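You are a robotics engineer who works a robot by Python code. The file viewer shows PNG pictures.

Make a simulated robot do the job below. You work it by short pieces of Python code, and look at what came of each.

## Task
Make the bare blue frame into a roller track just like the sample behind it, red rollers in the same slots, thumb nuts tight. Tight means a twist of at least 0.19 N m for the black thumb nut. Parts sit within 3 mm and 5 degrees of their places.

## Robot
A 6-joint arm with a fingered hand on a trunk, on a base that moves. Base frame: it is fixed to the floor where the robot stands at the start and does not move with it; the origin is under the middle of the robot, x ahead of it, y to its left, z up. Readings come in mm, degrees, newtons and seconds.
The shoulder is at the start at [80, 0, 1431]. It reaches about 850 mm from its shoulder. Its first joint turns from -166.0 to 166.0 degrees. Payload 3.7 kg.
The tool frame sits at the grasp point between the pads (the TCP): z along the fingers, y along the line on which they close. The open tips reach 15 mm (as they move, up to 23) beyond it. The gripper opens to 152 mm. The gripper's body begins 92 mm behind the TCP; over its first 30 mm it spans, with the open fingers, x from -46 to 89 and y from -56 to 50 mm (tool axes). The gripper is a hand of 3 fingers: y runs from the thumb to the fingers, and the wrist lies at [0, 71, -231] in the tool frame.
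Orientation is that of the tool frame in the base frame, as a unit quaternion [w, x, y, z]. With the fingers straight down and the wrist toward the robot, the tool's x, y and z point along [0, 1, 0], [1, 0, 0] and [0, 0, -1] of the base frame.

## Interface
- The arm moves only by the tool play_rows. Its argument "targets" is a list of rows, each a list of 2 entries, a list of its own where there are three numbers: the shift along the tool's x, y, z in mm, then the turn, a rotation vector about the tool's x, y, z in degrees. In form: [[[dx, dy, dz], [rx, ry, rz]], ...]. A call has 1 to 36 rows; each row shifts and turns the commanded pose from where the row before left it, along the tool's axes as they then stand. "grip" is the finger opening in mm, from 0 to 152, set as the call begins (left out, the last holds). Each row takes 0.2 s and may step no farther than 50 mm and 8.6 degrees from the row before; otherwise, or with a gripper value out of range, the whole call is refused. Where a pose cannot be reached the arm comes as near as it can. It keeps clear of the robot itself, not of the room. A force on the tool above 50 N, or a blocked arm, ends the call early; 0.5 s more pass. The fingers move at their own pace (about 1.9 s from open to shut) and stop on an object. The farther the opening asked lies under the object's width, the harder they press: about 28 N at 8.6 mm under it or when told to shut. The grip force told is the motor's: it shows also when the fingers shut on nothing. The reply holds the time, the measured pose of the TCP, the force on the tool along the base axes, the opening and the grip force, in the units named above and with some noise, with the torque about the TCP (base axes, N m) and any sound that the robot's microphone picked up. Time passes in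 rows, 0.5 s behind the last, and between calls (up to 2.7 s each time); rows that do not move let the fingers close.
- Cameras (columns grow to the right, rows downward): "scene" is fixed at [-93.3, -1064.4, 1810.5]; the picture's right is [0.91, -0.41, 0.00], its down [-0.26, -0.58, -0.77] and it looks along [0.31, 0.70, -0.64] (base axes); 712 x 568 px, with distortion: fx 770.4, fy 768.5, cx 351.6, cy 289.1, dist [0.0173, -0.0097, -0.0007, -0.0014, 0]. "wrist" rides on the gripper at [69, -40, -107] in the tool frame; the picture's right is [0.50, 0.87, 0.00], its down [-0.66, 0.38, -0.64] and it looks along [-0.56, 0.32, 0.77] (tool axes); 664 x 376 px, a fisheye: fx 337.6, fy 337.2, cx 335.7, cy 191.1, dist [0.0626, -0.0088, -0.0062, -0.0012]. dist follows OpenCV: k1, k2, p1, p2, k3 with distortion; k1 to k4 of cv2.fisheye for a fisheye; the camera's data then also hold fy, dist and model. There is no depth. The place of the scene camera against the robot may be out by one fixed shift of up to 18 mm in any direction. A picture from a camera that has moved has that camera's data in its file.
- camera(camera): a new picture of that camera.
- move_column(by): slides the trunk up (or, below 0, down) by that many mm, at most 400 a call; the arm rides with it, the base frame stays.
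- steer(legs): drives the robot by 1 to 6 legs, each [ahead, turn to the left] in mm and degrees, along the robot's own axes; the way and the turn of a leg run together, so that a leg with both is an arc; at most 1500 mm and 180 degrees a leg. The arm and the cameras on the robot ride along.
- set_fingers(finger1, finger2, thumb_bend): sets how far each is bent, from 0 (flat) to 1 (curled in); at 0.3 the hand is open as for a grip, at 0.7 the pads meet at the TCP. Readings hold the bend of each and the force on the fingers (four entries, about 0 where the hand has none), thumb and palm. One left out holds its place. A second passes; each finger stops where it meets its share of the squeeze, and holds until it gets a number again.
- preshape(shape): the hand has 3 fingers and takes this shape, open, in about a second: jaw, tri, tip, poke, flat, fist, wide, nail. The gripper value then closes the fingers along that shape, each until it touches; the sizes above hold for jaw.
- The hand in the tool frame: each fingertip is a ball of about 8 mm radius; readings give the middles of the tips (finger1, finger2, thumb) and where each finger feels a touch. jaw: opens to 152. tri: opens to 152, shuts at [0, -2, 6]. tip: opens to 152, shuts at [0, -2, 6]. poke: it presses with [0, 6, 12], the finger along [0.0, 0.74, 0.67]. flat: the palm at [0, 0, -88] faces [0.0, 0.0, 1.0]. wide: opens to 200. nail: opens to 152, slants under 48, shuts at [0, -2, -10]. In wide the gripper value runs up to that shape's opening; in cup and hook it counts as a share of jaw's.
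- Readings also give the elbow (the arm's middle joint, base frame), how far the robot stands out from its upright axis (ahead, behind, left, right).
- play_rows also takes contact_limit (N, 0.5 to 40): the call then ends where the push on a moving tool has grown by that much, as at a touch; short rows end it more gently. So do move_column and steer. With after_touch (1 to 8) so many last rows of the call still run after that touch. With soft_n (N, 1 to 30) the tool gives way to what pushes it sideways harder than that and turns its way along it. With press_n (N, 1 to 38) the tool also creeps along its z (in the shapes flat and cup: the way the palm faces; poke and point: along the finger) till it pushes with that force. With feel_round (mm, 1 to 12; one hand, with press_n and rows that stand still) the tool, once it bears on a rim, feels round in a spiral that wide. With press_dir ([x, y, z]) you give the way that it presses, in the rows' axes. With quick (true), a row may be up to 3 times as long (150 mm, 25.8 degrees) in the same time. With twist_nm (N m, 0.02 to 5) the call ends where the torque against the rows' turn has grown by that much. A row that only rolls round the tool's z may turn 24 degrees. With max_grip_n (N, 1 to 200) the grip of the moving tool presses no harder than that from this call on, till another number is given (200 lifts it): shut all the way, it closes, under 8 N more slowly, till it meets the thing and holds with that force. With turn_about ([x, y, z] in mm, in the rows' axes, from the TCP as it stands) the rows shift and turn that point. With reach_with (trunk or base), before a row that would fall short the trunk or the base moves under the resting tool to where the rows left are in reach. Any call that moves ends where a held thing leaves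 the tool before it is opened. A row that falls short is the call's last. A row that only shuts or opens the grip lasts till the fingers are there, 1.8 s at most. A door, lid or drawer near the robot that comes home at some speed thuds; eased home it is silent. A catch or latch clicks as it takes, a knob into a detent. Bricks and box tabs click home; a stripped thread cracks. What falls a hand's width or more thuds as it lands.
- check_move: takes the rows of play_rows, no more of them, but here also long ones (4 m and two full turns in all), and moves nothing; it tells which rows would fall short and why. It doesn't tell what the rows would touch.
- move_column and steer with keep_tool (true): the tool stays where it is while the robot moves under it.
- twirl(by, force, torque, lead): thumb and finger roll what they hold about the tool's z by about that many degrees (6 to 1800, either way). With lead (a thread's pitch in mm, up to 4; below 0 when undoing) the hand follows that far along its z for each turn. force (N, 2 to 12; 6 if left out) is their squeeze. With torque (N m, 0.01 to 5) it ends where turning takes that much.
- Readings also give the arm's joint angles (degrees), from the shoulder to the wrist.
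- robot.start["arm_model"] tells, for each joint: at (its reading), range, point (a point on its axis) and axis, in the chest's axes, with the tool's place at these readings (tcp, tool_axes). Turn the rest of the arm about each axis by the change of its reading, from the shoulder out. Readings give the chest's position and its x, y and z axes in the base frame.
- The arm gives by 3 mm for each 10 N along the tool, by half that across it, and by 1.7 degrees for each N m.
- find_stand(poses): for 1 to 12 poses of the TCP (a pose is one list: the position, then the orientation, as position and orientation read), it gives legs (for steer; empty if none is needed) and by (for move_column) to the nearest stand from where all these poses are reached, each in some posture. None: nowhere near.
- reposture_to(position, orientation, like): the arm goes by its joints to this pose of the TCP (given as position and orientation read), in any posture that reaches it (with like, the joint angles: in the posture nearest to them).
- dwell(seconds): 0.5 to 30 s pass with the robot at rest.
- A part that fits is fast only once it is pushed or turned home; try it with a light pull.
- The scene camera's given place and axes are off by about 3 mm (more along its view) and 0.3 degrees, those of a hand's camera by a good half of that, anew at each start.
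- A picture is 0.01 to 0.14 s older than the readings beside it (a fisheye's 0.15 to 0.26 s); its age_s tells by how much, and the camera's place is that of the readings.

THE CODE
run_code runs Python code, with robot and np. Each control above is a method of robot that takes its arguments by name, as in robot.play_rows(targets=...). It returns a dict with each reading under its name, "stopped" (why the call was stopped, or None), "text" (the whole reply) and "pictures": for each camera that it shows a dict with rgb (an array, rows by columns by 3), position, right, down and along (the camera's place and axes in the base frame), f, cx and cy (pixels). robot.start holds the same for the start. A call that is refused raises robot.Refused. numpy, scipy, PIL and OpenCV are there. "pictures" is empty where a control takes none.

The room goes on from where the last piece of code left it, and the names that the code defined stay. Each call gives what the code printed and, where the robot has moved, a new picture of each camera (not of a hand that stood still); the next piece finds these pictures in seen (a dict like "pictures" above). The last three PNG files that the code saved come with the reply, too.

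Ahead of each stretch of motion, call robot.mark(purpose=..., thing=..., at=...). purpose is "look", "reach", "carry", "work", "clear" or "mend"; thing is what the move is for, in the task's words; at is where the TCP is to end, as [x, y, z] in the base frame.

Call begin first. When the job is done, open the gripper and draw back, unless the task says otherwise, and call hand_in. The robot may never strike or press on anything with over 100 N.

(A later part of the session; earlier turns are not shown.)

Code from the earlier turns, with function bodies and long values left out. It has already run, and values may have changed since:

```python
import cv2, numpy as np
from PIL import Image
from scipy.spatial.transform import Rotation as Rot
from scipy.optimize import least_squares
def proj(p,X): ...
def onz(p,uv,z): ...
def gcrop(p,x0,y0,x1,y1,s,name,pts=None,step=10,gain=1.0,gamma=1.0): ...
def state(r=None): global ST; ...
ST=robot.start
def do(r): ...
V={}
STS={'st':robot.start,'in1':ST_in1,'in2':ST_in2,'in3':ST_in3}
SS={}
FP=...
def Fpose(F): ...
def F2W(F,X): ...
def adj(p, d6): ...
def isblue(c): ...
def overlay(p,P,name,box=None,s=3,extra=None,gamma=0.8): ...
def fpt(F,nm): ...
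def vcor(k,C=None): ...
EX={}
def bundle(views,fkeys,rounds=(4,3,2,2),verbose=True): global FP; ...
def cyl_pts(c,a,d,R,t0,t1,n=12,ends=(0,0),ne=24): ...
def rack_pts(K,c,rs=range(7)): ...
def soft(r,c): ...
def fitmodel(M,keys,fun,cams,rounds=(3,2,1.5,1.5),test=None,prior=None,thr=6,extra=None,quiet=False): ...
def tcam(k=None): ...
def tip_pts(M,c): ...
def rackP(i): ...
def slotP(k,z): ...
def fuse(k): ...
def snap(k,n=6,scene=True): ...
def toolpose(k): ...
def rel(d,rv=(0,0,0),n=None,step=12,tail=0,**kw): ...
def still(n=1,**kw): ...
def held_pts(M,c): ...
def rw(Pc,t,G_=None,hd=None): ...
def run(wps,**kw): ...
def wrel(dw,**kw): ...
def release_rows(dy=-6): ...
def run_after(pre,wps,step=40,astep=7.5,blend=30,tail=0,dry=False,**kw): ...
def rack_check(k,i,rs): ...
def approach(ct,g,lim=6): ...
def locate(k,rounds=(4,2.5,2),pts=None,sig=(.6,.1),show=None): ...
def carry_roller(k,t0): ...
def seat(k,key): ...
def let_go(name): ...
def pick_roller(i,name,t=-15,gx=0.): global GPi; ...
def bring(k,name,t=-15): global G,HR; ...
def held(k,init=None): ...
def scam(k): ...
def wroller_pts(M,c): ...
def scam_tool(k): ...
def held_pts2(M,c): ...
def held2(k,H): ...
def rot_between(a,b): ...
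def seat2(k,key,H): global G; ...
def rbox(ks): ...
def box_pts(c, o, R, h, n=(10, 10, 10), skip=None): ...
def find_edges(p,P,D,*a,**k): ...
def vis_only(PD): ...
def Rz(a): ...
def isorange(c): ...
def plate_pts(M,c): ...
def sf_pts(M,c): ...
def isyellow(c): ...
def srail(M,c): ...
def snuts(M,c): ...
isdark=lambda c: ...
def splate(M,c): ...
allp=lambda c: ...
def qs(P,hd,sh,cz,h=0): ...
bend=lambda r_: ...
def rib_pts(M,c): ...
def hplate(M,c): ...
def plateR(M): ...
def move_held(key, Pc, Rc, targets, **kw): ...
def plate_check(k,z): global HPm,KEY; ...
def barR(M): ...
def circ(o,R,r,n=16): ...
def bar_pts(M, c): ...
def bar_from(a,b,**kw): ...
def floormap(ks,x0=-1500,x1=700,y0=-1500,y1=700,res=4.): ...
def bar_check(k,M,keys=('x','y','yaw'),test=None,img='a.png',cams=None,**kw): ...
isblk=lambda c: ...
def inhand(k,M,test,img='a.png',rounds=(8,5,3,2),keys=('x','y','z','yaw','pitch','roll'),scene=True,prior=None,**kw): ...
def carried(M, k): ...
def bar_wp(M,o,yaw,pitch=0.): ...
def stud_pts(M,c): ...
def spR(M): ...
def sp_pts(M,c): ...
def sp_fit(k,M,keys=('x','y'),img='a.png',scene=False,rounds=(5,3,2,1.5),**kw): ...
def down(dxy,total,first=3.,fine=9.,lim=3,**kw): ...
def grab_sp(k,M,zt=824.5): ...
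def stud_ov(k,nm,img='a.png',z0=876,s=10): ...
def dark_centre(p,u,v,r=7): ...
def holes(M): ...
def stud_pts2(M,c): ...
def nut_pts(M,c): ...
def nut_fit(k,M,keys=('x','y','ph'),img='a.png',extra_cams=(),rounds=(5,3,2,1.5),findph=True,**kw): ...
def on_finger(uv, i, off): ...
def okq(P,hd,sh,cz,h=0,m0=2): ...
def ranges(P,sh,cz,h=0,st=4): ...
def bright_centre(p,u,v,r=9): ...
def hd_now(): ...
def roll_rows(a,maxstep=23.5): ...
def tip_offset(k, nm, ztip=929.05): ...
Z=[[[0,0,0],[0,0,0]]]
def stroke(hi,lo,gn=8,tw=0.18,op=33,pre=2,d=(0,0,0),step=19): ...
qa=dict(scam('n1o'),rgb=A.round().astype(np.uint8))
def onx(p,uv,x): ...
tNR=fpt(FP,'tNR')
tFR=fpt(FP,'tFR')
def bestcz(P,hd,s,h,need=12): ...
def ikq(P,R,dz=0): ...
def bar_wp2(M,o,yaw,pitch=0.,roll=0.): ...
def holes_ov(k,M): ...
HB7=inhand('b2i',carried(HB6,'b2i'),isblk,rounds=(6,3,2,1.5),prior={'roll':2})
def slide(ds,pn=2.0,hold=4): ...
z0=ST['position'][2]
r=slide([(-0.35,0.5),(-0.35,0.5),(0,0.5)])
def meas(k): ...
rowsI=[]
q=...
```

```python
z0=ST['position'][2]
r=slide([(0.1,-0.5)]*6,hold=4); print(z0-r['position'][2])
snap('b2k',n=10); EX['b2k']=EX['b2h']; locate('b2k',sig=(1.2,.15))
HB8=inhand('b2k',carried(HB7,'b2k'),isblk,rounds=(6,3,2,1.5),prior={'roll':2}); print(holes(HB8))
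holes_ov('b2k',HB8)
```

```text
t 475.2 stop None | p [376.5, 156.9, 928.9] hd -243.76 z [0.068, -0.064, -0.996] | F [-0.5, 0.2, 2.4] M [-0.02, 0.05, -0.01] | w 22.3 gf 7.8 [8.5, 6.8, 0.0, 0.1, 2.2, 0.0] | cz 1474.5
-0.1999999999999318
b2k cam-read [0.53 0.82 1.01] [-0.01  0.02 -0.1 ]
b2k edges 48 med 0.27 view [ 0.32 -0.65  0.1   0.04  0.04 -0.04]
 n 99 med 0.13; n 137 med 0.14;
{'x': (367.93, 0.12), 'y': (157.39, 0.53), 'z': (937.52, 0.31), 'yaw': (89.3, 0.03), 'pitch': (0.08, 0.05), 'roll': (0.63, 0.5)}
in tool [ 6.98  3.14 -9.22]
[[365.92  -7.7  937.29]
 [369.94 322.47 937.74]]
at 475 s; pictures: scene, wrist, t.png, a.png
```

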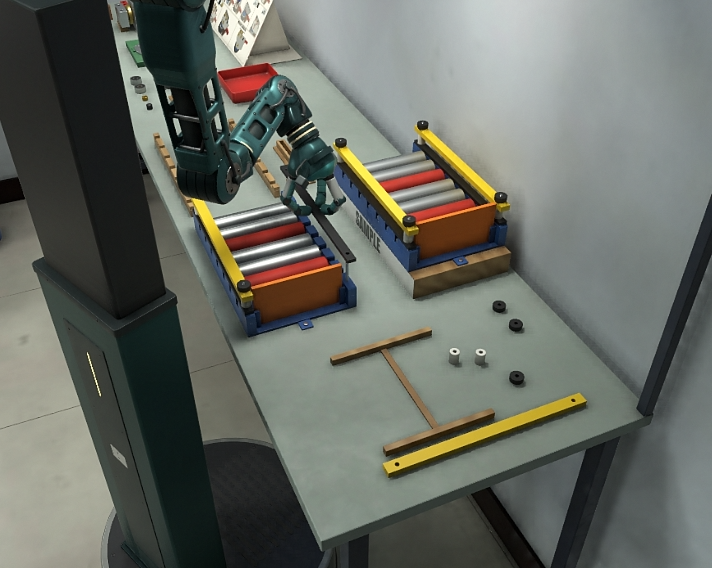

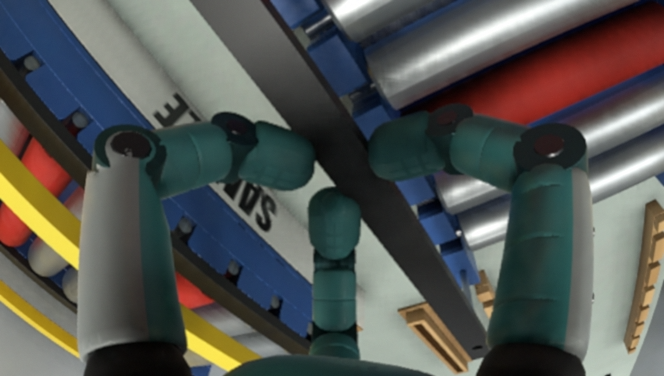

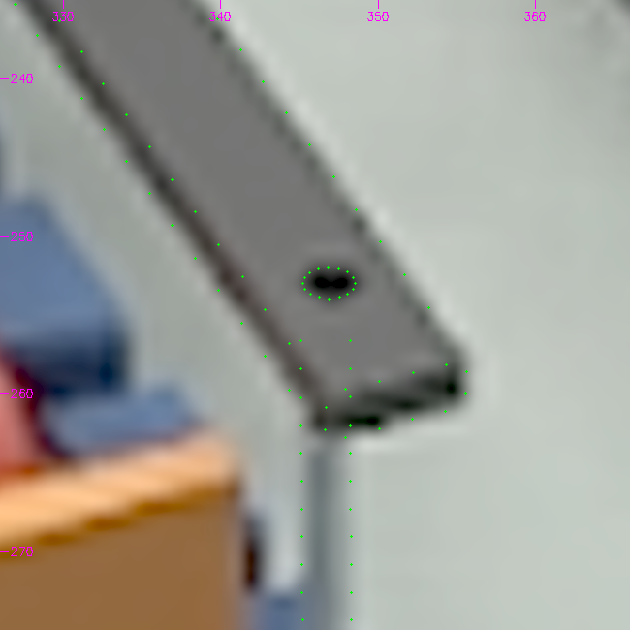

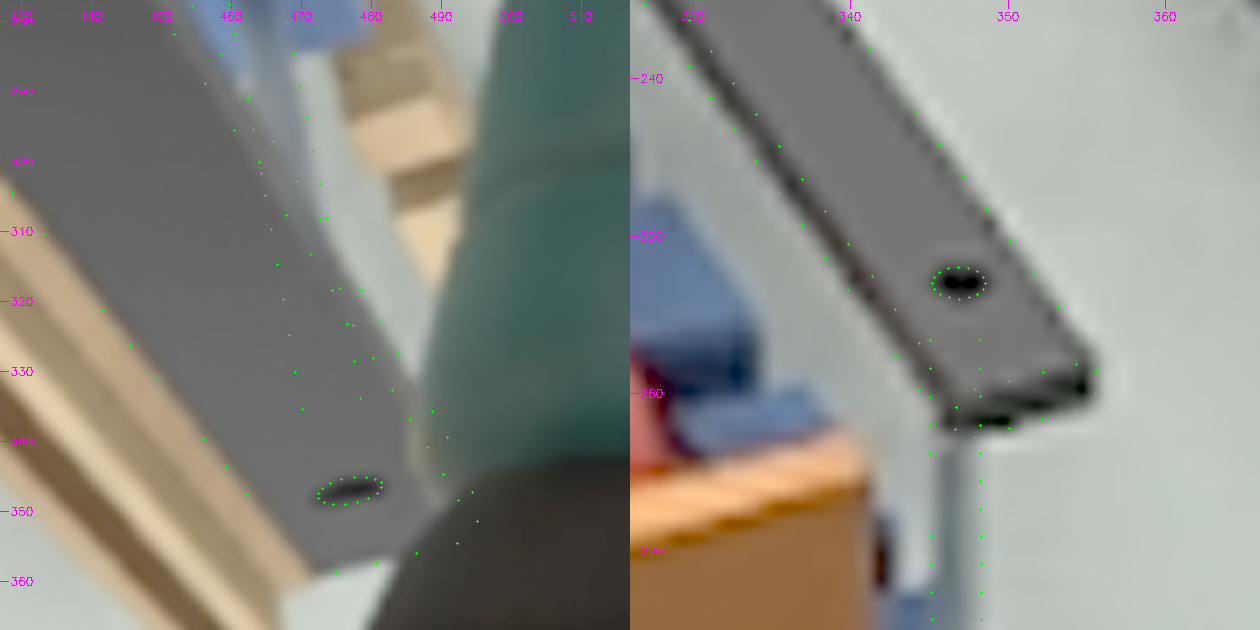

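```python
z0=ST['position'][2]
r=slide([(0.06,0.3)]*9,pn=5,hold=4); print(z0-r['position'][2],r['fingertips'],r['touch'])
snap('b2l',n=10); EX['b2l']=EX['b2h']; locate('b2l',sig=(1.2,.15))
HB9=inhand('b2l',carried(HB8,'b2l'),isblk,rounds=(6,3,2,1.5),prior={'roll':2}); print(holes(HB9))
holes_ov('b2l',HB9)
```

```text
t 478.0 stop None | p [377.5, 158.5, 928.4] hd -243.76 z [0.068, -0.064, -0.996] | F [0.3, -0.5, 5.9] M [-0.02, 0.03, -0.03] | w 23.1 gf 7.6 [9.5, 7.7, 0.0, 0.1, 2.2, 0.0] | cz 1475.2
0.5 [[20.3, 11.5, -10.9], [-11.7, 7.1, -11.4], [0.1, -17.7, -11.8]] [[15.6, 9.3, -9.8], [-4.9, 9.2, -7.0], [5.9, -14.1, -8.5]]
b2l cam-read [-0.12  1.54  0.41] [-0.14 -0.08 -0.11]
b2l edges 43 med 0.20 view [ 0.58 -0.54  1.34  0.05  0.04 -0.05]
 n 100 med 0.14; n 164 med 0.29;
{'x': (366.04, 0.12), 'y': (154.87, 0.5), 'z': (940.0, 0.27), 'yaw': (89.3, 0.03), 'pitch': (-0.09, 0.06), 'roll': (-16.14, 0.49)}
in tool [ 11.77  -0.67 -13.27]
[[364.01 -10.22 940.24]
 [368.07 319.96 939.75]]
at 478 s; pictures: scene, wrist, t.png, a.png
```

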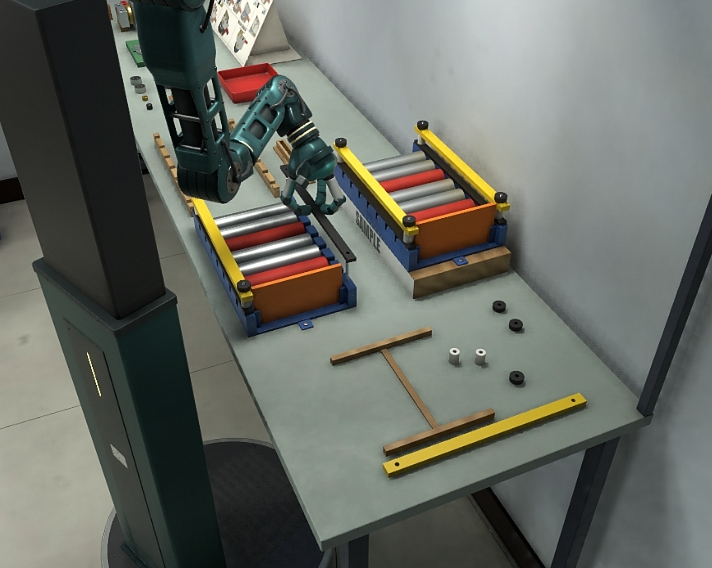

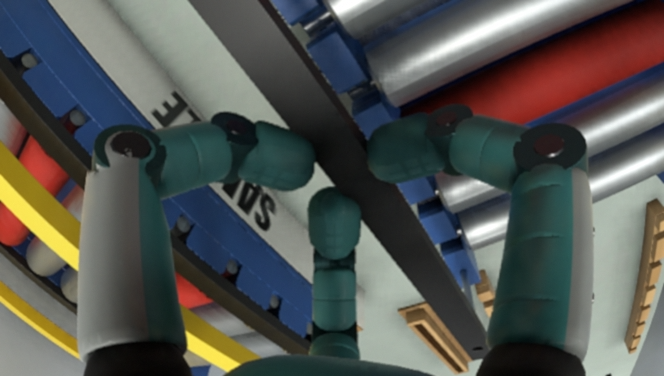

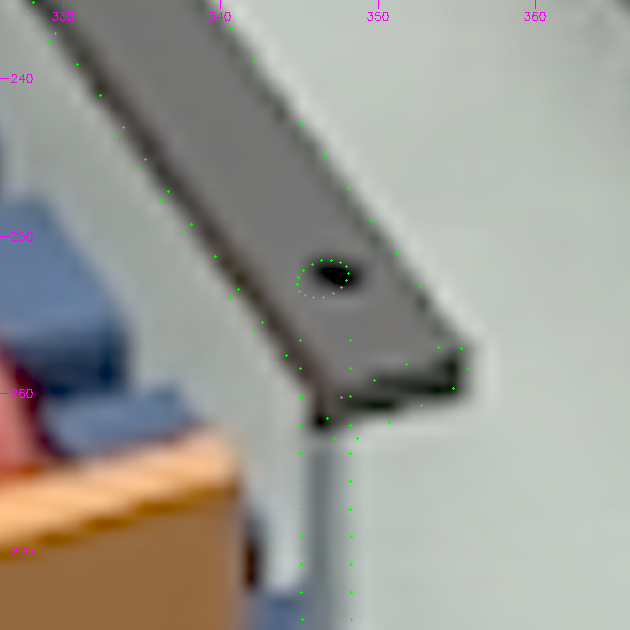

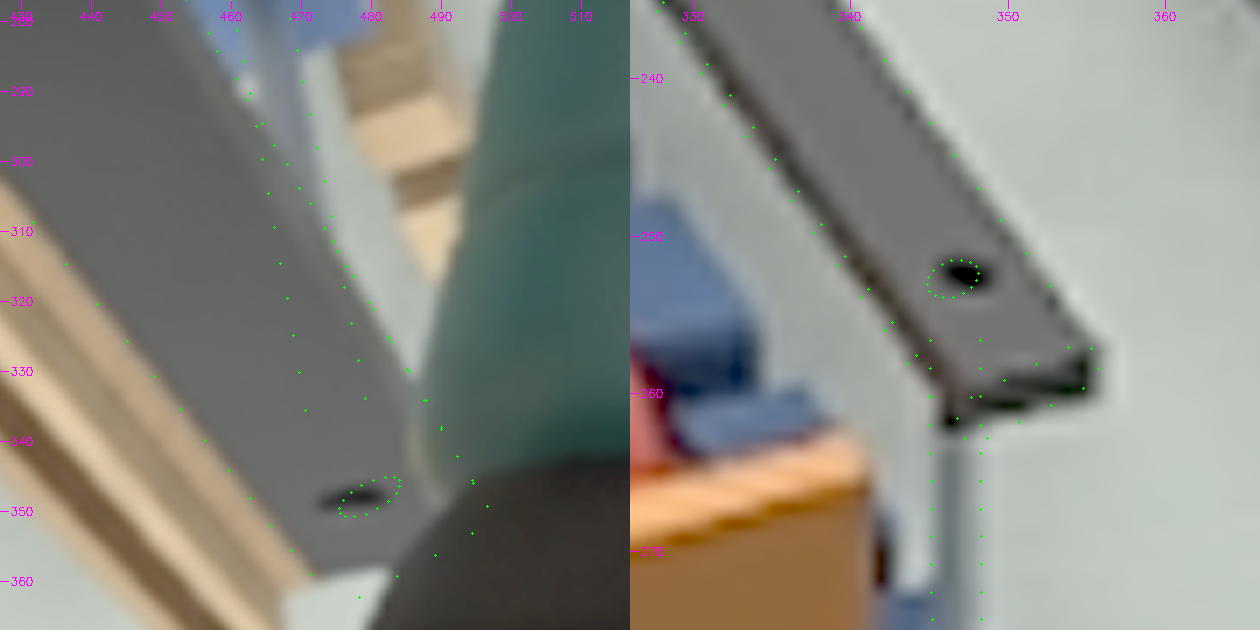

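```python
for k in ('b2h','b2i','b2j','b2k','b2l'):
    q=scam(k); print(k,dark_centre(q,346.8,252.5,3).round(2),end=' ')
    for t in (7,8):
        m=fitmodel(dict(carried(HB7,k),t=t,roll=2),['x','y','z','yaw','pitch','roll'],bar_pts,[vcor(k),q],test=isblk,rounds=(2.5,2,1.5),thr=3,prior={'roll':3,'z':1},quiet=True)
        i,uv,n=m['_ed'][0]; e=((proj(vcor(k),bar_pts(m,vcor(k)['position'])[0][i])-uv)*n).sum(1)
        print('| t',t,'roll %.1f'%m['roll'],(holes(m)-[tNR,tFR]).round(1).tolist(),'%.2f'%np.mean(np.abs(e)),end=' ')
    print()
Image.fromarray(np.hstack([gcrop(V[k],180,0,400,160,3,None,gamma=0.5,step=20) for k in ('b2g','b2l')])).save('a.png')
# seated left strip, seen from the side
p=vcor('s2c'); P=np.vstack([F2W(FP,[(-92.4,v,49.26+t) for v in np.arange(100,190,3)]) for t in (0,7,8)]+[F2W(FP,[(-110.4,v,49.26+8) for v in np.arange(100,190,3)])])
overlay(p,P,'b.png',(280,40,420,130),9,gamma=0.6)
```

```text
b2h [346.63 252.46] | t 7 roll 0.6 [[-1.0, 0.4, 7.2], [-0.6, 0.4, 8.1]] 0.21 | t 8 roll -1.4 [[-0.4, 2.4, 5.8], [-0.2, 2.4, 7.1]] 0.22 
b2i [346.97 252.52] | t 7 roll 0.1 [[0.2, 0.9, 6.4], [0.3, 0.9, 7.4]] 0.21 | t 8 roll -1.7 [[0.7, 2.6, 5.3], [0.6, 2.6, 6.6]] 0.25 
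b2j [346.  252.5] | t 7 roll 0.5 [[-1.3, 0.3, 7.7], [-0.9, 0.3, 7.5]] 0.15 | t 8 roll -1.5 [[-0.8, 2.1, 6.4], [-0.5, 2.0, 6.7]] 0.18 
b2k [346.98 252.82] | t 7 roll 0.7 [[-0.6, -2.4, 8.2], [-0.9, -2.4, 8.7]] 0.22 | t 8 roll -1.5 [[0.1, -0.4, 6.7], [-0.5, -0.4, 7.7]] 0.23 
b2l [347.33 252.46] | t 7 roll 3.1 [[0.8, 0.1, 7.1], [-0.1, 0.1, 8.0]] 0.20 | t 8 roll 0.7 [[1.6, 2.7, 5.2], [0.5, 2.8, 6.8]] 0.27
at 478 s; pictures: a.png, b.png
```

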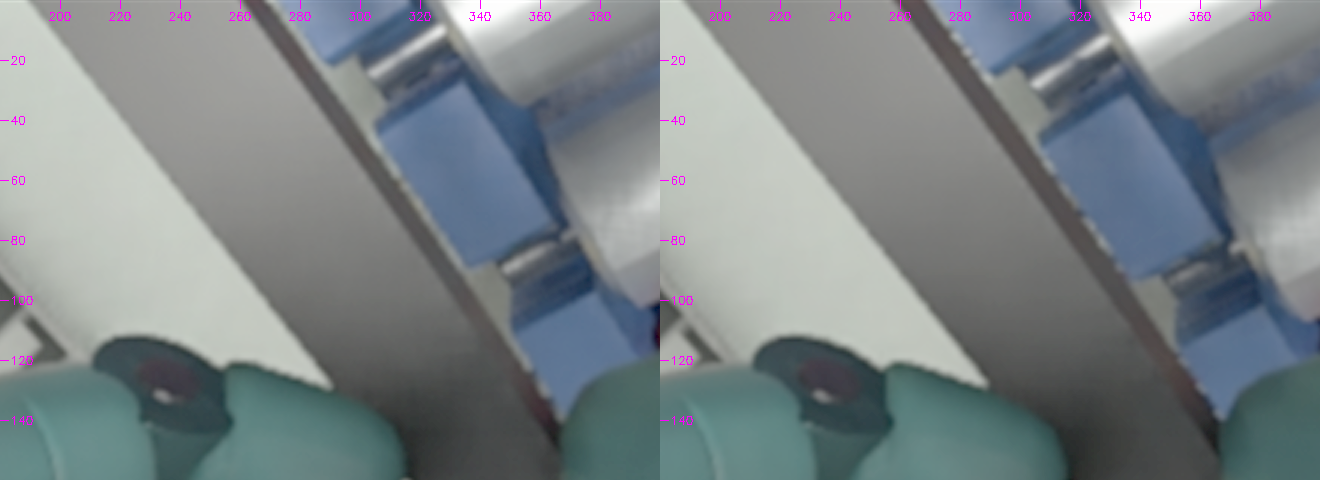

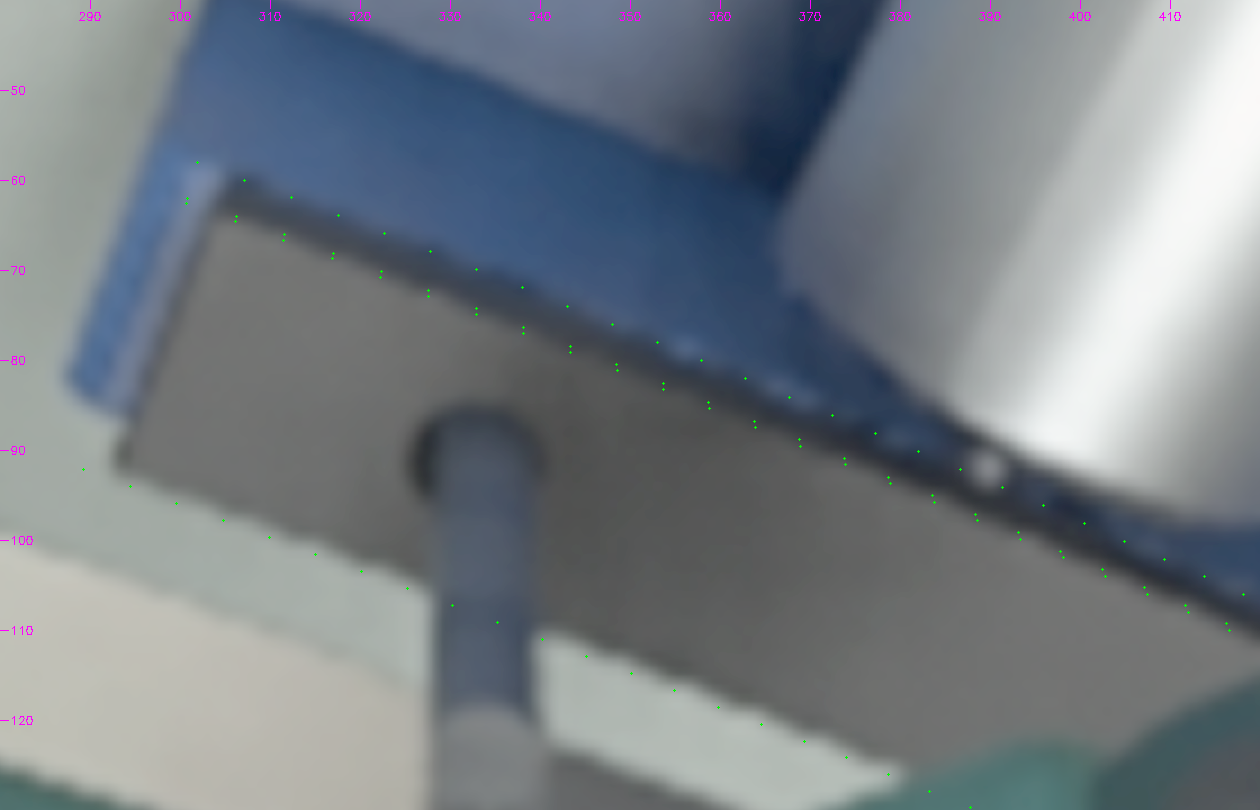

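```python
dn=(state()[1].T@np.array([0,0,-1.])).tolist()
r=do(robot.play_rows(targets=Z*3,grip=0,max_grip_n=11,press_n=3,press_dir=dn,feel_round=3)); print(r['text'])
snap('b2m',n=10); EX['b2m']=EX['b2h']; locate('b2m',sig=(1.2,.15))
HB10=inhand('b2m',dict(carried(HB7,'b2m'),roll=3),isblk,rounds=(3,2.5,2,1.5),prior={'roll':2}); print(holes(HB10))
holes_ov('b2m',HB10)
```

```text
t 494.4 stop None | p [380.5, 159.5, 927.8] hd -243.65 z [0.068, -0.064, -0.996] | F [-0.1, -0.1, 3.9] M [-0.01, 0.03, 0.03] | w 22.0 gf 11.1 [13.2, 8.4, 0.1, 0.0, 3.9, 0.1] | cz 1475.1
time_s: 494.4
position: [380.5, 159.5, 927.8]
orientation: [0.026, -0.227, 0.973, -0.039]
ft_force: [-0.1, -0.1, 3.9]
mean force: [-0.1, -0.09, 2.24]
moment: [-0.01, 0.03, 0.03]
gripper_width: 22.0
finger_force: 11.1
shape: nail
bend: [0.7, 0.73, 0.57]
finger forces: [13.2, 8.4, 0.1, 0.0, 3.9, 0.1]
fingertips: [[18.1, 11.1, -12.2], [-10.4, 7.7, -10.5], [0.2, -16.7, -13.1]]
touch: [[14.7, 8.5, -11.5], [-4.5, 8.9, -8.0], [4.7, -12.7, -8.8]]
joint angles: [-22.2, 1.0, 0.0, 100.2, -46.0, -109.3, -84.0]
elbow: [145.5, 52.7, 1134.9]
joints allow a turn about the tool's z of: [10.0, -80.0]
the tool went since the first touch: [3.3, 1.3, -0.8]
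trunk travel left (down, up): [-835.0, 5.0]
robot x, y, heading: [44.4, -5.8, 22.3]
stands out: [438.0, 268.0, 304.0, 304.0]
chest position: [42.4, -6.2, 1475.1]
chest axes: [[0.9249, 0.3803, 0.0003], [-0.3803, 0.9249, 0.0], [-0.0002, -0.0001, 1.0]]
stops so far: 1
b2m cam-read [-0.1   1.29 -0.94] [-0.18 -0.04 -0.16]
b2m edges 38 med 0.23 view [-0.01 -0.29  0.2   0.01 -0.03  0.  ]
 n 96 med 0.15; n 125 med 0.11;
{'x': (372.33, 0.14), 'y': (159.71, 0.59), 'z': (937.1, 0.34), 'yaw': (89.24, 0.03), 'pitch': (0.1, 0.06), 'roll': (8.87, 0.48)}
in tool [  7.08   2.45 -10.6 ]
[[370.15  -5.37 936.81]
 [374.52 324.8  937.38]]
at 494 s; pictures: scene, wrist, t.png, a.png
```

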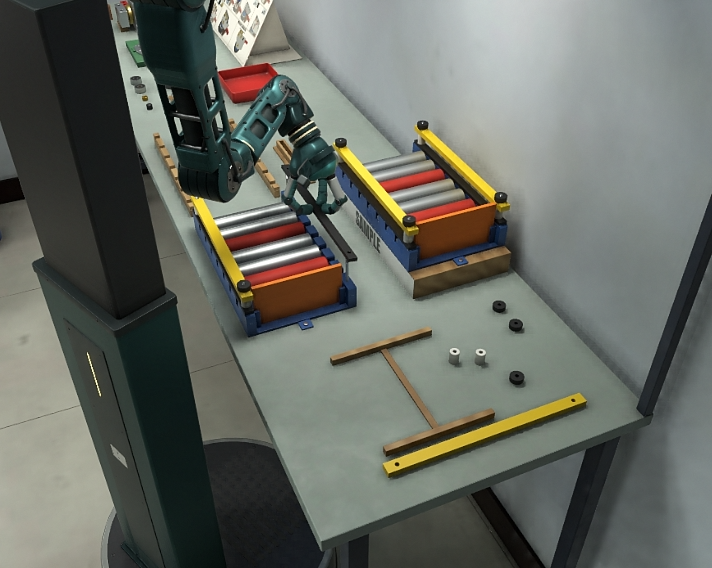

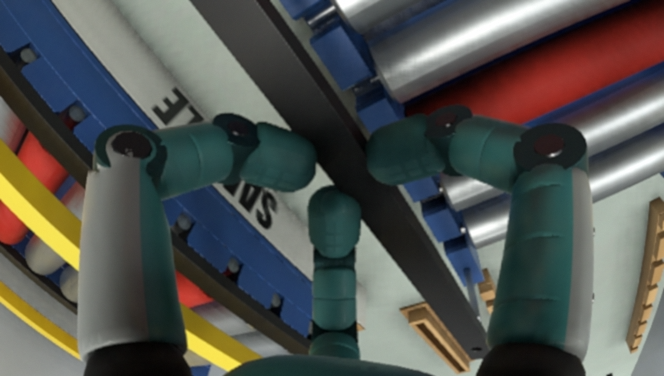

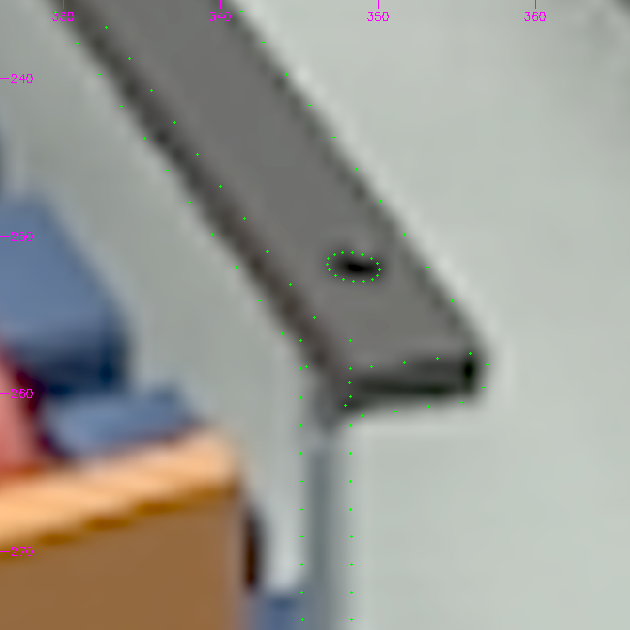

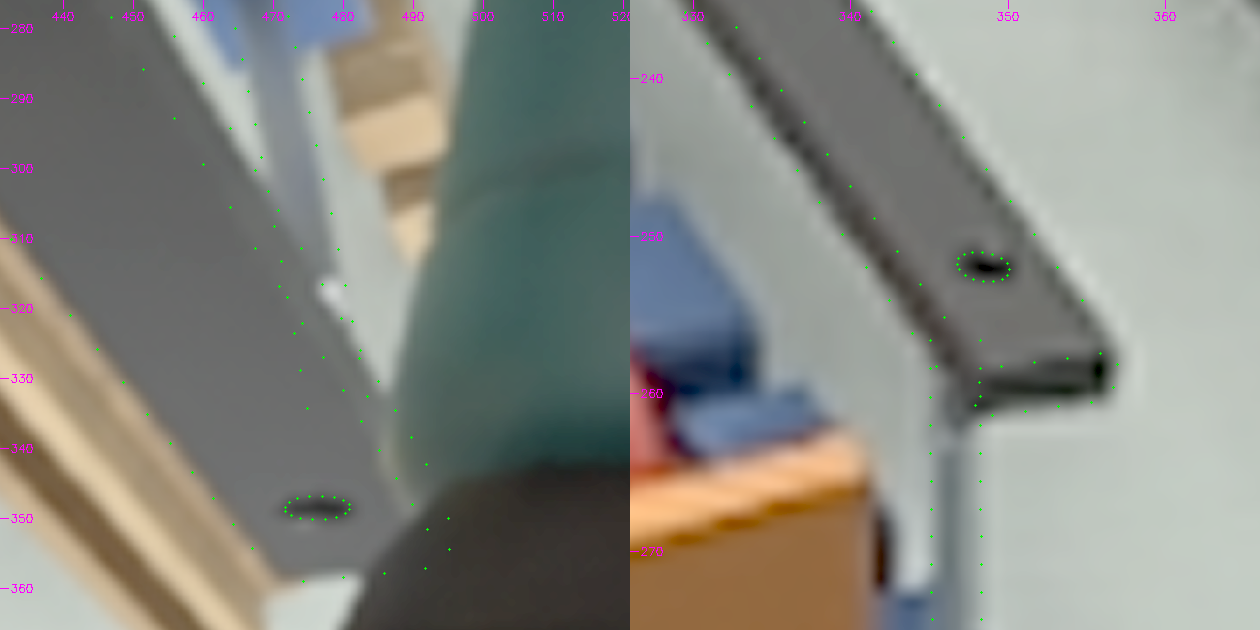

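```python
def gray(p): return cv2.GaussianBlur(cv2.cvtColor(p['rgb'],cv2.COLOR_RGB2GRAY),(0,0),0.8)
ref='b2h'; p0=vcor(ref); g0=gray(p0)
# features on known planes: wall top, table, wooden racks (table height + 15)
Wp=np.vstack([F2W(FP,[(u,FP['v0']+(k-3)*FP['pit']+s*FP['wc']/2,FP['H']) for u in (FP['Wi'],FP['Wo']) for s in (-1,1) for k in range(7)]),F2W(FP,[(FP['Wi'],FP['Lh'],FP['H'])])])
uv=proj(p0,Wp); ok=(uv[:,1]>8)&(uv[:,1]<290)&~((uv[:,0]>360)&(uv[:,1]>100)&(uv[:,1]<192))&(np.abs((Wp-Fpose(FP)[0])@Fpose(FP)[1][:,0]-FP['Wi'])<1)
X=[Wp[ok]]; U=[uv[ok]]
m=np.zeros(g0.shape,np.uint8); m[20:112,0:200]=255; m[195:345,175:305]=255; m[190:350,615:664]=255; m[290:368,390:440]=255
c=cv2.goodFeaturesToTrack(g0,60,0.03,8,mask=m)[:,0]
def onx2(p,uv):
    out=[]
    for u in uv:
        a=onx(p,[u],484.)[0]; b=onz(p,[u],828.)[0]
        out.append(a if (u[0]<330 and a[2]>825) else b)
    return np.array(out)
X.append(onx2(p0,c)); U.append(c); X=np.vstack(X); U=np.vstack(U).astype(np.float32); print(len(U))
q0s=scam(ref); gs0=gray(q0s); ms=np.zeros(gs0.shape,np.uint8); ms[140:185,296:333]=255
cs=cv2.goodFeaturesToTrack(gs0,20,0.02,4,mask=ms)[:,0]
REL={}
for k in ('b2g','b2h','b2i','b2j','b2k','b2l','b2m'):
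    u1,st,er=cv2.calcOpticalFlowPyrLK(g0,gray(V[k]),U,None,winSize=(11,11),maxLevel=2); st=st[:,0]>0
    s1,st2,_=cv2.calcOpticalFlowPyrLK(gs0,gray(SS[k]),cs,None,winSize=(9,9),maxLevel=1); ds=np.median(s1-cs,0)
    tp0=toolpose(ref)[0]; H0=tp0+[0,0,105]
    def resf(d):
        pp=dict(p0); Rr=Rot.from_rotvec(np.radians(d[3:])).as_matrix(); pp['position']=tp0+d[:3]+Rr@(np.array(p0['position'])-tp0)
        for a in ('right','down','along'): pp[a]=Rr@np.array(p0[a])
        e=(proj(pp,X[st])-proj(p0,X[st]))-(u1[st]-U[st]); es=(proj(q0s,[tp0+d[:3]+Rr@(H0-tp0)])-proj(q0s,[H0]))[0]-ds
        return np.r_[soft(e.ravel(),0.3)/0.3,es/0.04,d[3:]/0.2]
    s=least_squares(resf,np.zeros(6)); REL[k]=s.x; print(k,s.x.round(2),'F',STS[k]['ft_force'][2],'scene',ds.round(2),'med %.2f'%np.median(np.abs(s.fun[:-5]*0.3)))
```

```text
68
b2g [ 0.45  0.98  2.82  0.03 -0.06 -0.06] F 0.0 scene [-0.11 -1.53] med 0.16
b2h [0. 0. 0. 0. 0. 0.] F -0.1 scene [0. 0.] med 0.00
b2i [ 0.75 -0.34 -0.14 -0.01 -0.02 -0.  ] F 3.7 scene [0.4  0.06] med 0.11
b2j [-0.14  1.13 -0.67 -0.02 -0.07 -0.02] F 1.8 scene [-0.38  0.06] med 0.14
b2k [ 0.34 -2.02 -0.16 -0.06 -0.03 -0.03] F 2.4 scene [0.51 0.52] med 0.13
b2l [ 1.18 -0.29 -1.13 -0.06 -0.05 -0.06] F 5.9 scene [0.56 0.47] med 0.16
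b2m [ 4.66  1.08 -2.16 -0.   -0.02  0.  ] F 3.9 scene [2.03 0.23] med 0.16
at 494 s; pictures: none, as the robot has not moved
```

```python
robot.mark(purpose='mend',thing='far black strip',at=[377,161,870])
o=np.array([HB10[a] for a in 'xyz']); Rc=barR(HB10); Rt_=barR(dict(yaw=HB10['yaw'],pitch=0.,roll=0.7))
tg=[(o+[0,0,4.5],Rc),(o+[-1.8,0.9,5],barR(dict(yaw=HB10['yaw'],pitch=0.05,roll=4.8))),(o+[-3.7,1.7,3.5],Rt_)]
p_,R_=toolpose('b2m')
for Pt_,Rx in tg:
    dR=Rx@Rc.T; print(ikq(Pt_+dR@(p_-o),dR@R_))
r=move_held('b2m',o,Rc,tg,tail=3)
snap('b2n',n=10); EX['b2n']=EX['b2h']; locate('b2n',sig=(1.2,.15))
HB11=inhand('b2n',carried(HB10,'b2n'),isblk,rounds=(3,2.5,2,1.5),prior={'roll':2}); print(holes(HB11)-[tNR,tFR]); print(dark_centre(scam('b2n'),346.5,251,3))
holes_ov('b2n',HB11)
```

```text
[ -22.15    1.06  100.98  -46.24 -109.9   -84.56]
[ -24.63   -0.78  102.43  -48.41 -109.1   -80.79]
[ -27.27   -2.56  103.06  -50.59 -108.15  -76.39]
t 495.7 stop None | p [378.1, 161.5, 931.6] hd -243.13 z [0.207, -0.072, -0.976] | F [0.3, 0.3, -1.6] M [0.02, -0.04, 0.03] | w 21.7 gf 11.2 [12.4, 7.7, 0.0, 0.0, 3.0, 0.0] | cz 1475.3
b2n cam-read [-0.06  0.88 -0.65] [-0.15 -0.04  0.12]
b2n edges 60 med 0.21 view [-0.19 -0.62 -0.29  0.06 -0.04  0.01]
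 n 93 med 0.15; n 124 med 0.13;
{'x': (368.57, 0.2), 'y': (161.15, 0.64), 'z': (939.03, 0.37), 'yaw': (89.52, 0.04), 'pitch': (-0.04, 0.06), 'roll': (0.28, 0.53)}
in tool [ 7.01  2.75 -9.73]
[[ 0.66  1.3  10.09]
 [-0.88  1.31  9.86]]
[346.09 251.29]
at 496 s; pictures: scene, wrist, t.png, a.png
```

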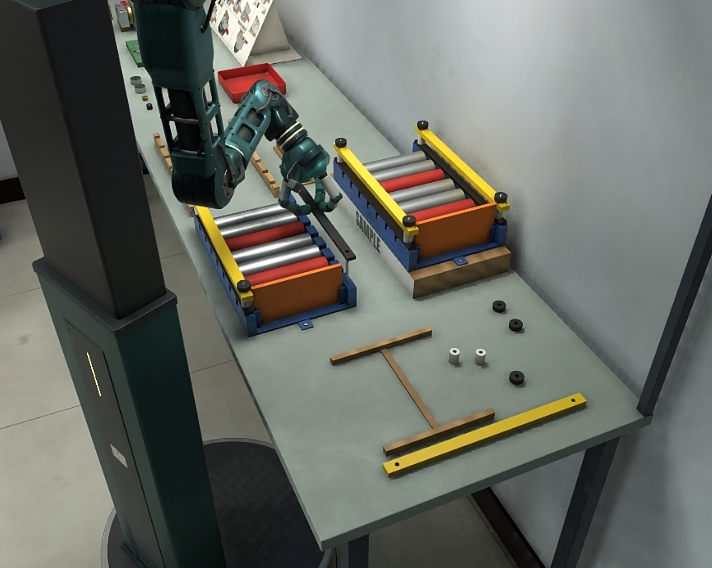

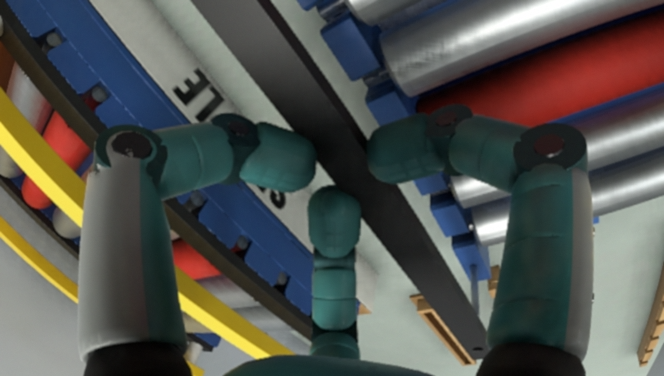

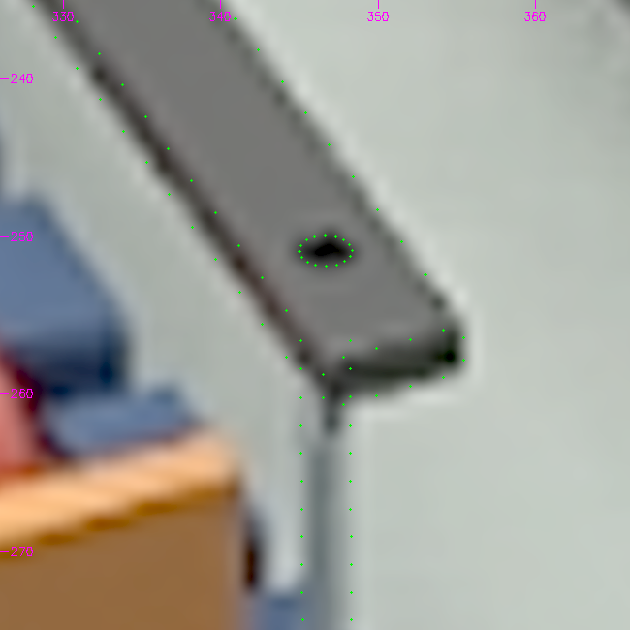

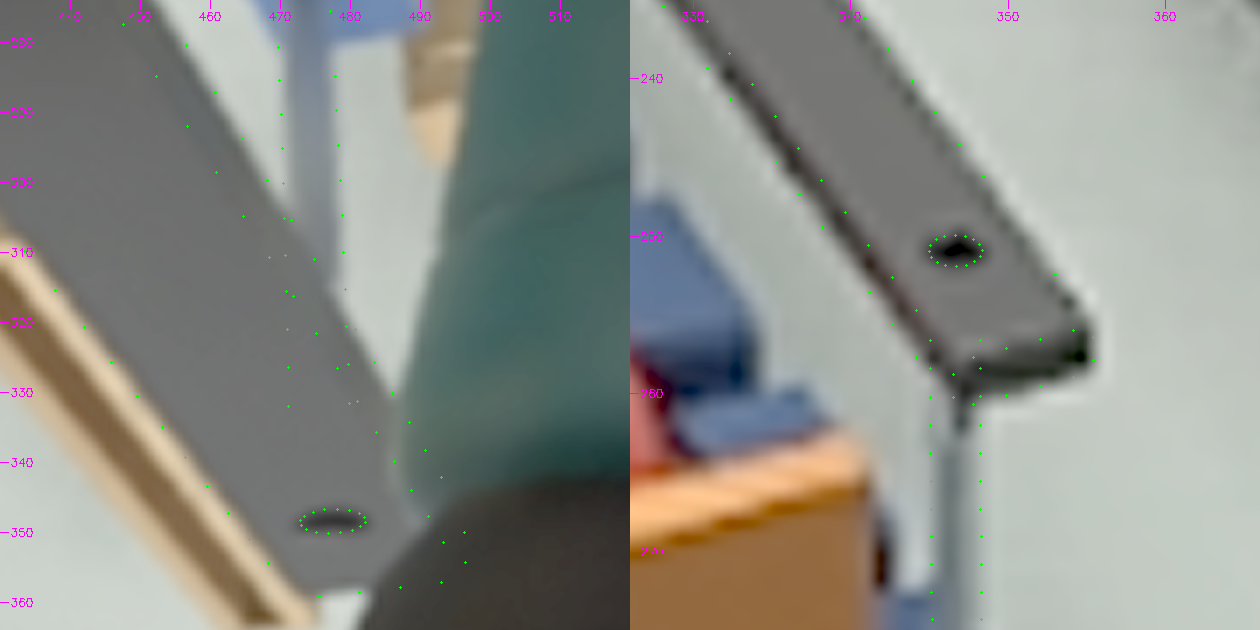

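```python
o=np.array([HB11[a] for a in 'xyz']); Rc=barR(HB11); Rx=Rz(-0.25)@Rc
r=move_held('b2n',o,Rc,[(o+[0.05,0.9,-0.5],Rx)]+[(o+[0.05,0.9,-z],Rx) for z in (2,3.5,5,6.5,8,10)],contact_limit=3,tail=2)
snap('b2o',n=10); EX['b2o']=EX['b2h']; locate('b2o',sig=(1.2,.15))
HB12=inhand('b2o',carried(HB11,'b2o'),isblk,rounds=(4,2.5,2,1.5),prior={'roll':2}); print(holes(HB12)-[tNR,tFR]); print(dark_centre(scam('b2o'),346.5,252.4,3))
holes_ov('b2o',HB12)
```

```text
t 497.1 stop stopped in row 4: the force on the tool changed by as much as was asked; the commanded pose now lies on the row's line, as far along as the tool got | p [377.9, 162.1, 929.4] hd -243.28 z [0.204, -0.071, -0.976] | F [0.1, -0.5, -0.3] M [0.02, 0.0, -0.02] | w 21.7 gf 10.9 [12.3, 8.4, 0.1, 0.0, 2.8, 0.1] | cz 1475.3
b2o cam-read [0.58 2.12 0.4 ] [ 0.05 -0.2  -0.03]
b2o edges 60 med 0.20 view [ 0.08 -0.93 -0.42  0.06 -0.01  0.  ]
 n 93 med 0.13; n 110 med 0.08;
{'x': (368.14, 0.19), 'y': (162.0, 0.63), 'z': (937.45, 0.36), 'yaw': (89.41, 0.04), 'pitch': (0.1, 0.06), 'roll': (0.89, 0.5)}
in tool [ 7.21  2.51 -9.99]
[[-0.09  2.15  8.12]
 [-0.98  2.16  8.67]]
[346.05 251.61]
at 497 s; pictures: scene, wrist, t.png, a.png
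```

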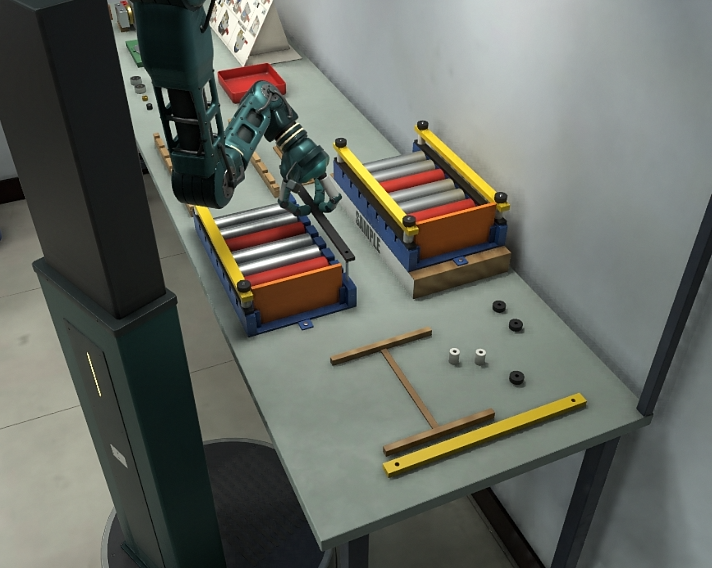

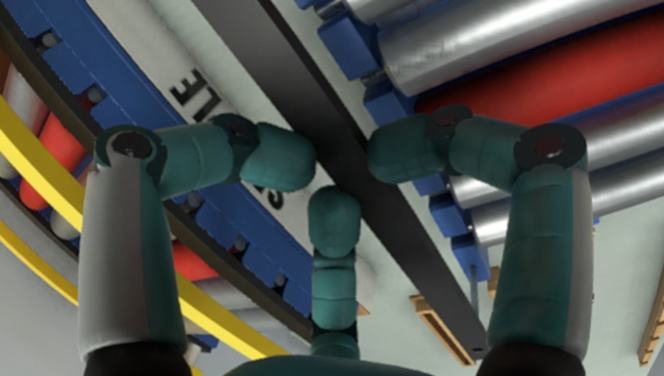

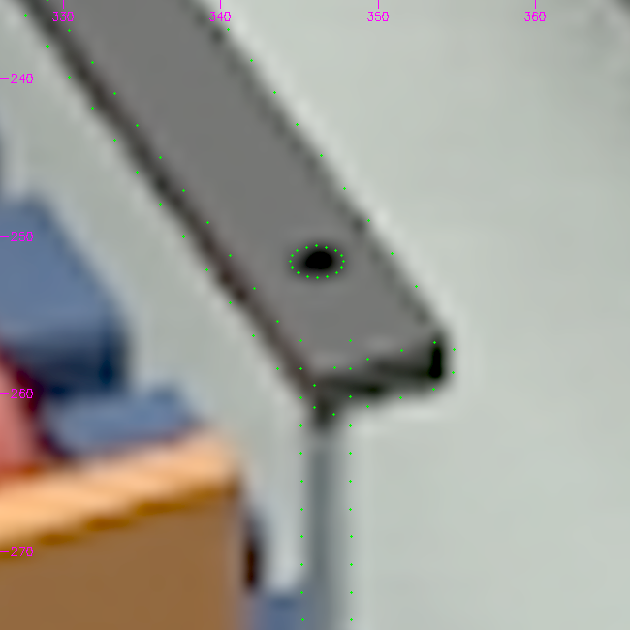

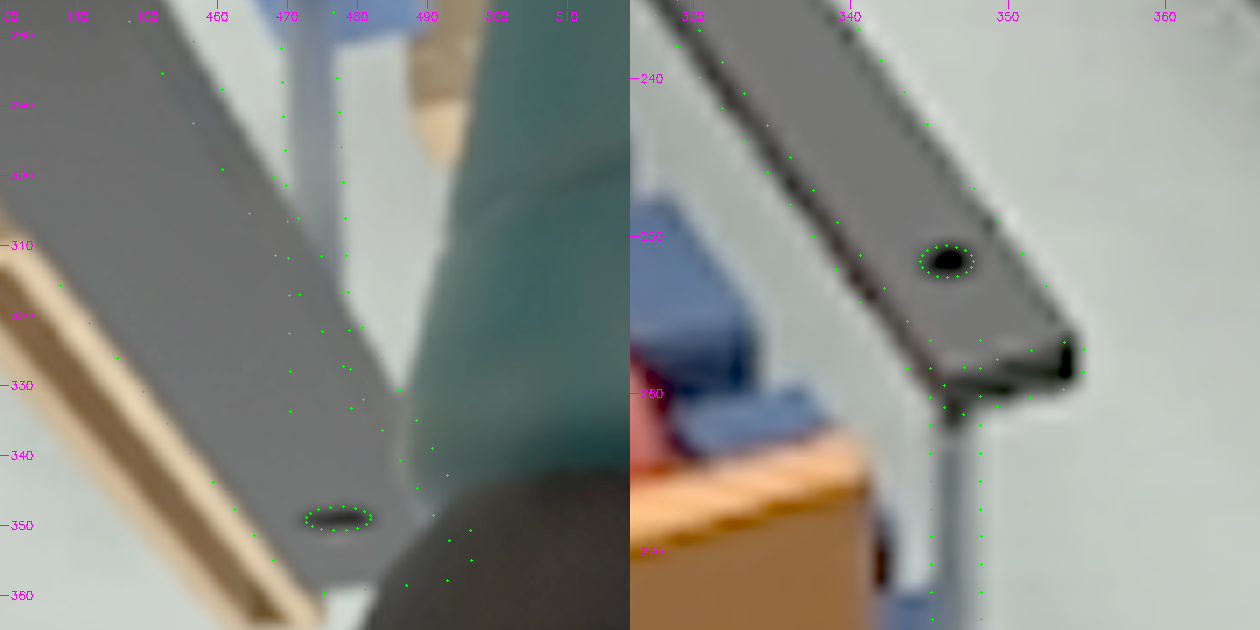

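```python
def mkref(ref):
    p0=vcor(ref); g0=gray(p0)
    m=np.zeros(g0.shape,np.uint8); m[20:112,0:225]=255; m[195:345,175:305]=255; m[8:100,330:420]=255; m[195:285,425:492]=255; m[290:368,400:440]=255
    c=cv2.goodFeaturesToTrack(g0,90,0.02,7,mask=m)[:,0]; X=[]
    for u in c:
        a=onx(p0,[u],484.)[0]
        X.append(onz(p0,[u],868.9)[0] if u[0]>325 and u[1]<286 else a if (u[0]<330 and a[2]>825) else onz(p0,[u],828.)[0])
    q0s=scam(ref); gs0=gray(q0s); h=proj(q0s,[toolpose(ref)[0]+toolpose(ref)[1]@[0,0,-105]])[0].astype(int); ms=np.zeros(gs0.shape,np.uint8); ms[h[1]-20:h[1]+20,h[0]-18:h[0]+18]=255
    return dict(p0=p0,g0=g0,U=c.astype(np.float32),X=np.array(X),q0s=q0s,gs0=gs0,cs=cv2.goodFeaturesToTrack(gs0,20,0.02,4,mask=ms)[:,0],tp0=toolpose(ref)[0],H0=toolpose(ref)[0]+toolpose(ref)[1]@[0,0,-105])
def relpose(F,k):
    p0,U,X,tp0,H0=F['p0'],F['U'],F['X'],F['tp0'],F['H0']
    u1,st,er=cv2.calcOpticalFlowPyrLK(F['g0'],gray(V[k]),U,None,winSize=(11,11),maxLevel=2); st=st[:,0]>0
    s1,_,_=cv2.calcOpticalFlowPyrLK(F['gs0'],gray(SS[k]),F['cs'],None,winSize=(9,9),maxLevel=1); ds=np.median(s1-F['cs'],0)
    def resf(d):
        pp=dict(p0); Rr=Rot.from_rotvec(np.radians(d[3:])).as_matrix(); pp['position']=tp0+d[:3]+Rr@(np.array(p0['position'])-tp0)
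        for a in ('right','down','along'): pp[a]=Rr@np.array(p0[a])
        e=(proj(pp,X[st])-proj(p0,X[st]))-(u1[st]-U[st]); es=(proj(F['q0s'],[tp0+d[:3]+Rr@(H0-tp0)])-proj(F['q0s'],[H0]))[0]-ds
        return np.r_[soft(e.ravel(),0.3)/0.3,es/0.04,d[3:]/0.2]
    s=least_squares(resf,np.zeros(6)); g=V[k]['rgb'].astype(float).sum(2)[338:358,468:487]; w=np.clip(np.percentile(g,70)-g-6,0,None); yy,xx=np.mgrid[338:358,468:487]
    print(k,'hand',s.x.round(2),'F',STS[k]['ft_force'],'near px',dark_centre(scam(k),346.3,252.2,3).round(2),'far px',(np.array([(w*xx).sum(),(w*yy).sum()])/w.sum()).round(2)); return s.x
RF=mkref('b2o'); relpose(RF,'b2n'); relpose(RF,'b2o')
r=slide([(0.25,-0.3)]*4,pn=1.5,hold=4); snap('b2p',n=8); relpose(RF,'b2p')
```

```text
b2n hand [ 0.38 -1.28  1.95 -0.03  0.03  0.08] F [0.3, 0.3, -1.6] near px [345.8  251.73] far px [478.56 349.38]
b2o hand [0. 0. 0. 0. 0. 0.] F [0.1, -0.5, -0.3] near px [346.05 251.61] far px [478.3  349.85]
t 499.0 stop None | p [379.7, 162.0, 925.9] hd -243.13 z [0.207, -0.072, -0.976] | F [-0.1, 0.5, -0.5] M [0.0, 0.0, 0.01] | w 21.7 gf 11.6 [12.4, 7.7, 0.0, 0.0, 3.0, 0.1] | cz 1475.3
b2p cam-read [-2.42  0.67 -0.2 ] [-0.12 -0.04  0.05]
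b2p hand [ 0.57 -1.51 -2.81  0.07 -0.1   0.11] F [-0.1, 0.5, -0.5] near px [346.69 253.07] far px [478.66 349.19]
at 499 s; pictures: scene, wrist
```

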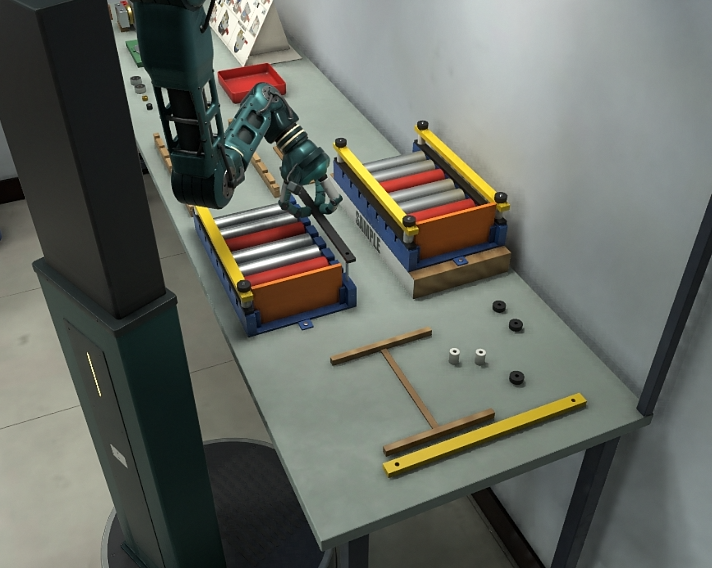

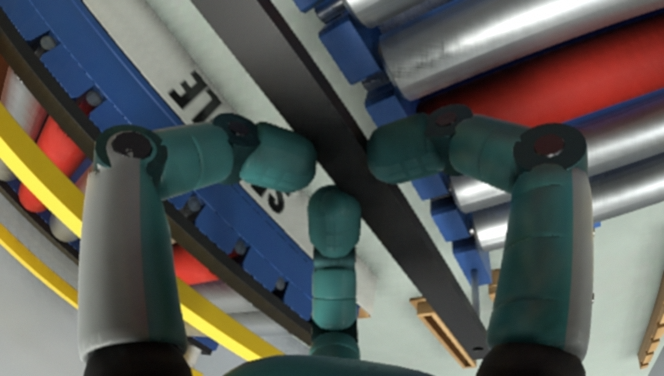

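```python
robot.mark(purpose='carry',thing='far black strip',at=[379,161,870])
r=down((0,0),60,first=2,lim=3.5); print(r['fingertips'],r['touch'],r['joint angles'])
```

```text
t 502.2 stop stopped in row 14: the force on the tool changed by as much as was asked; the commanded pose now lies on the row's line, as far along as the tool got | p [379.2, 162.3, 877.0] hd -243.30 z [0.202, -0.07, -0.977] | F [-1.5, 0.1, 1.1] M [-0.03, 0.09, 0.0] | w 21.7 gf 11.2 [13.7, 8.1, 0.0, 0.1, 2.9, 0.0] | cz 1475.2
[[18.3, 11.4, -12.0], [-11.4, 6.2, -11.5], [0.2, -16.7, -13.1]] [[15.2, 8.0, -10.1], [-4.6, 9.0, -6.1], [5.3, -11.6, -5.7]] [-27.2, -1.8, 0.0, 90.7, -48.2, -100.9, -67.5]
at 502 s; pictures: scene, wrist
```

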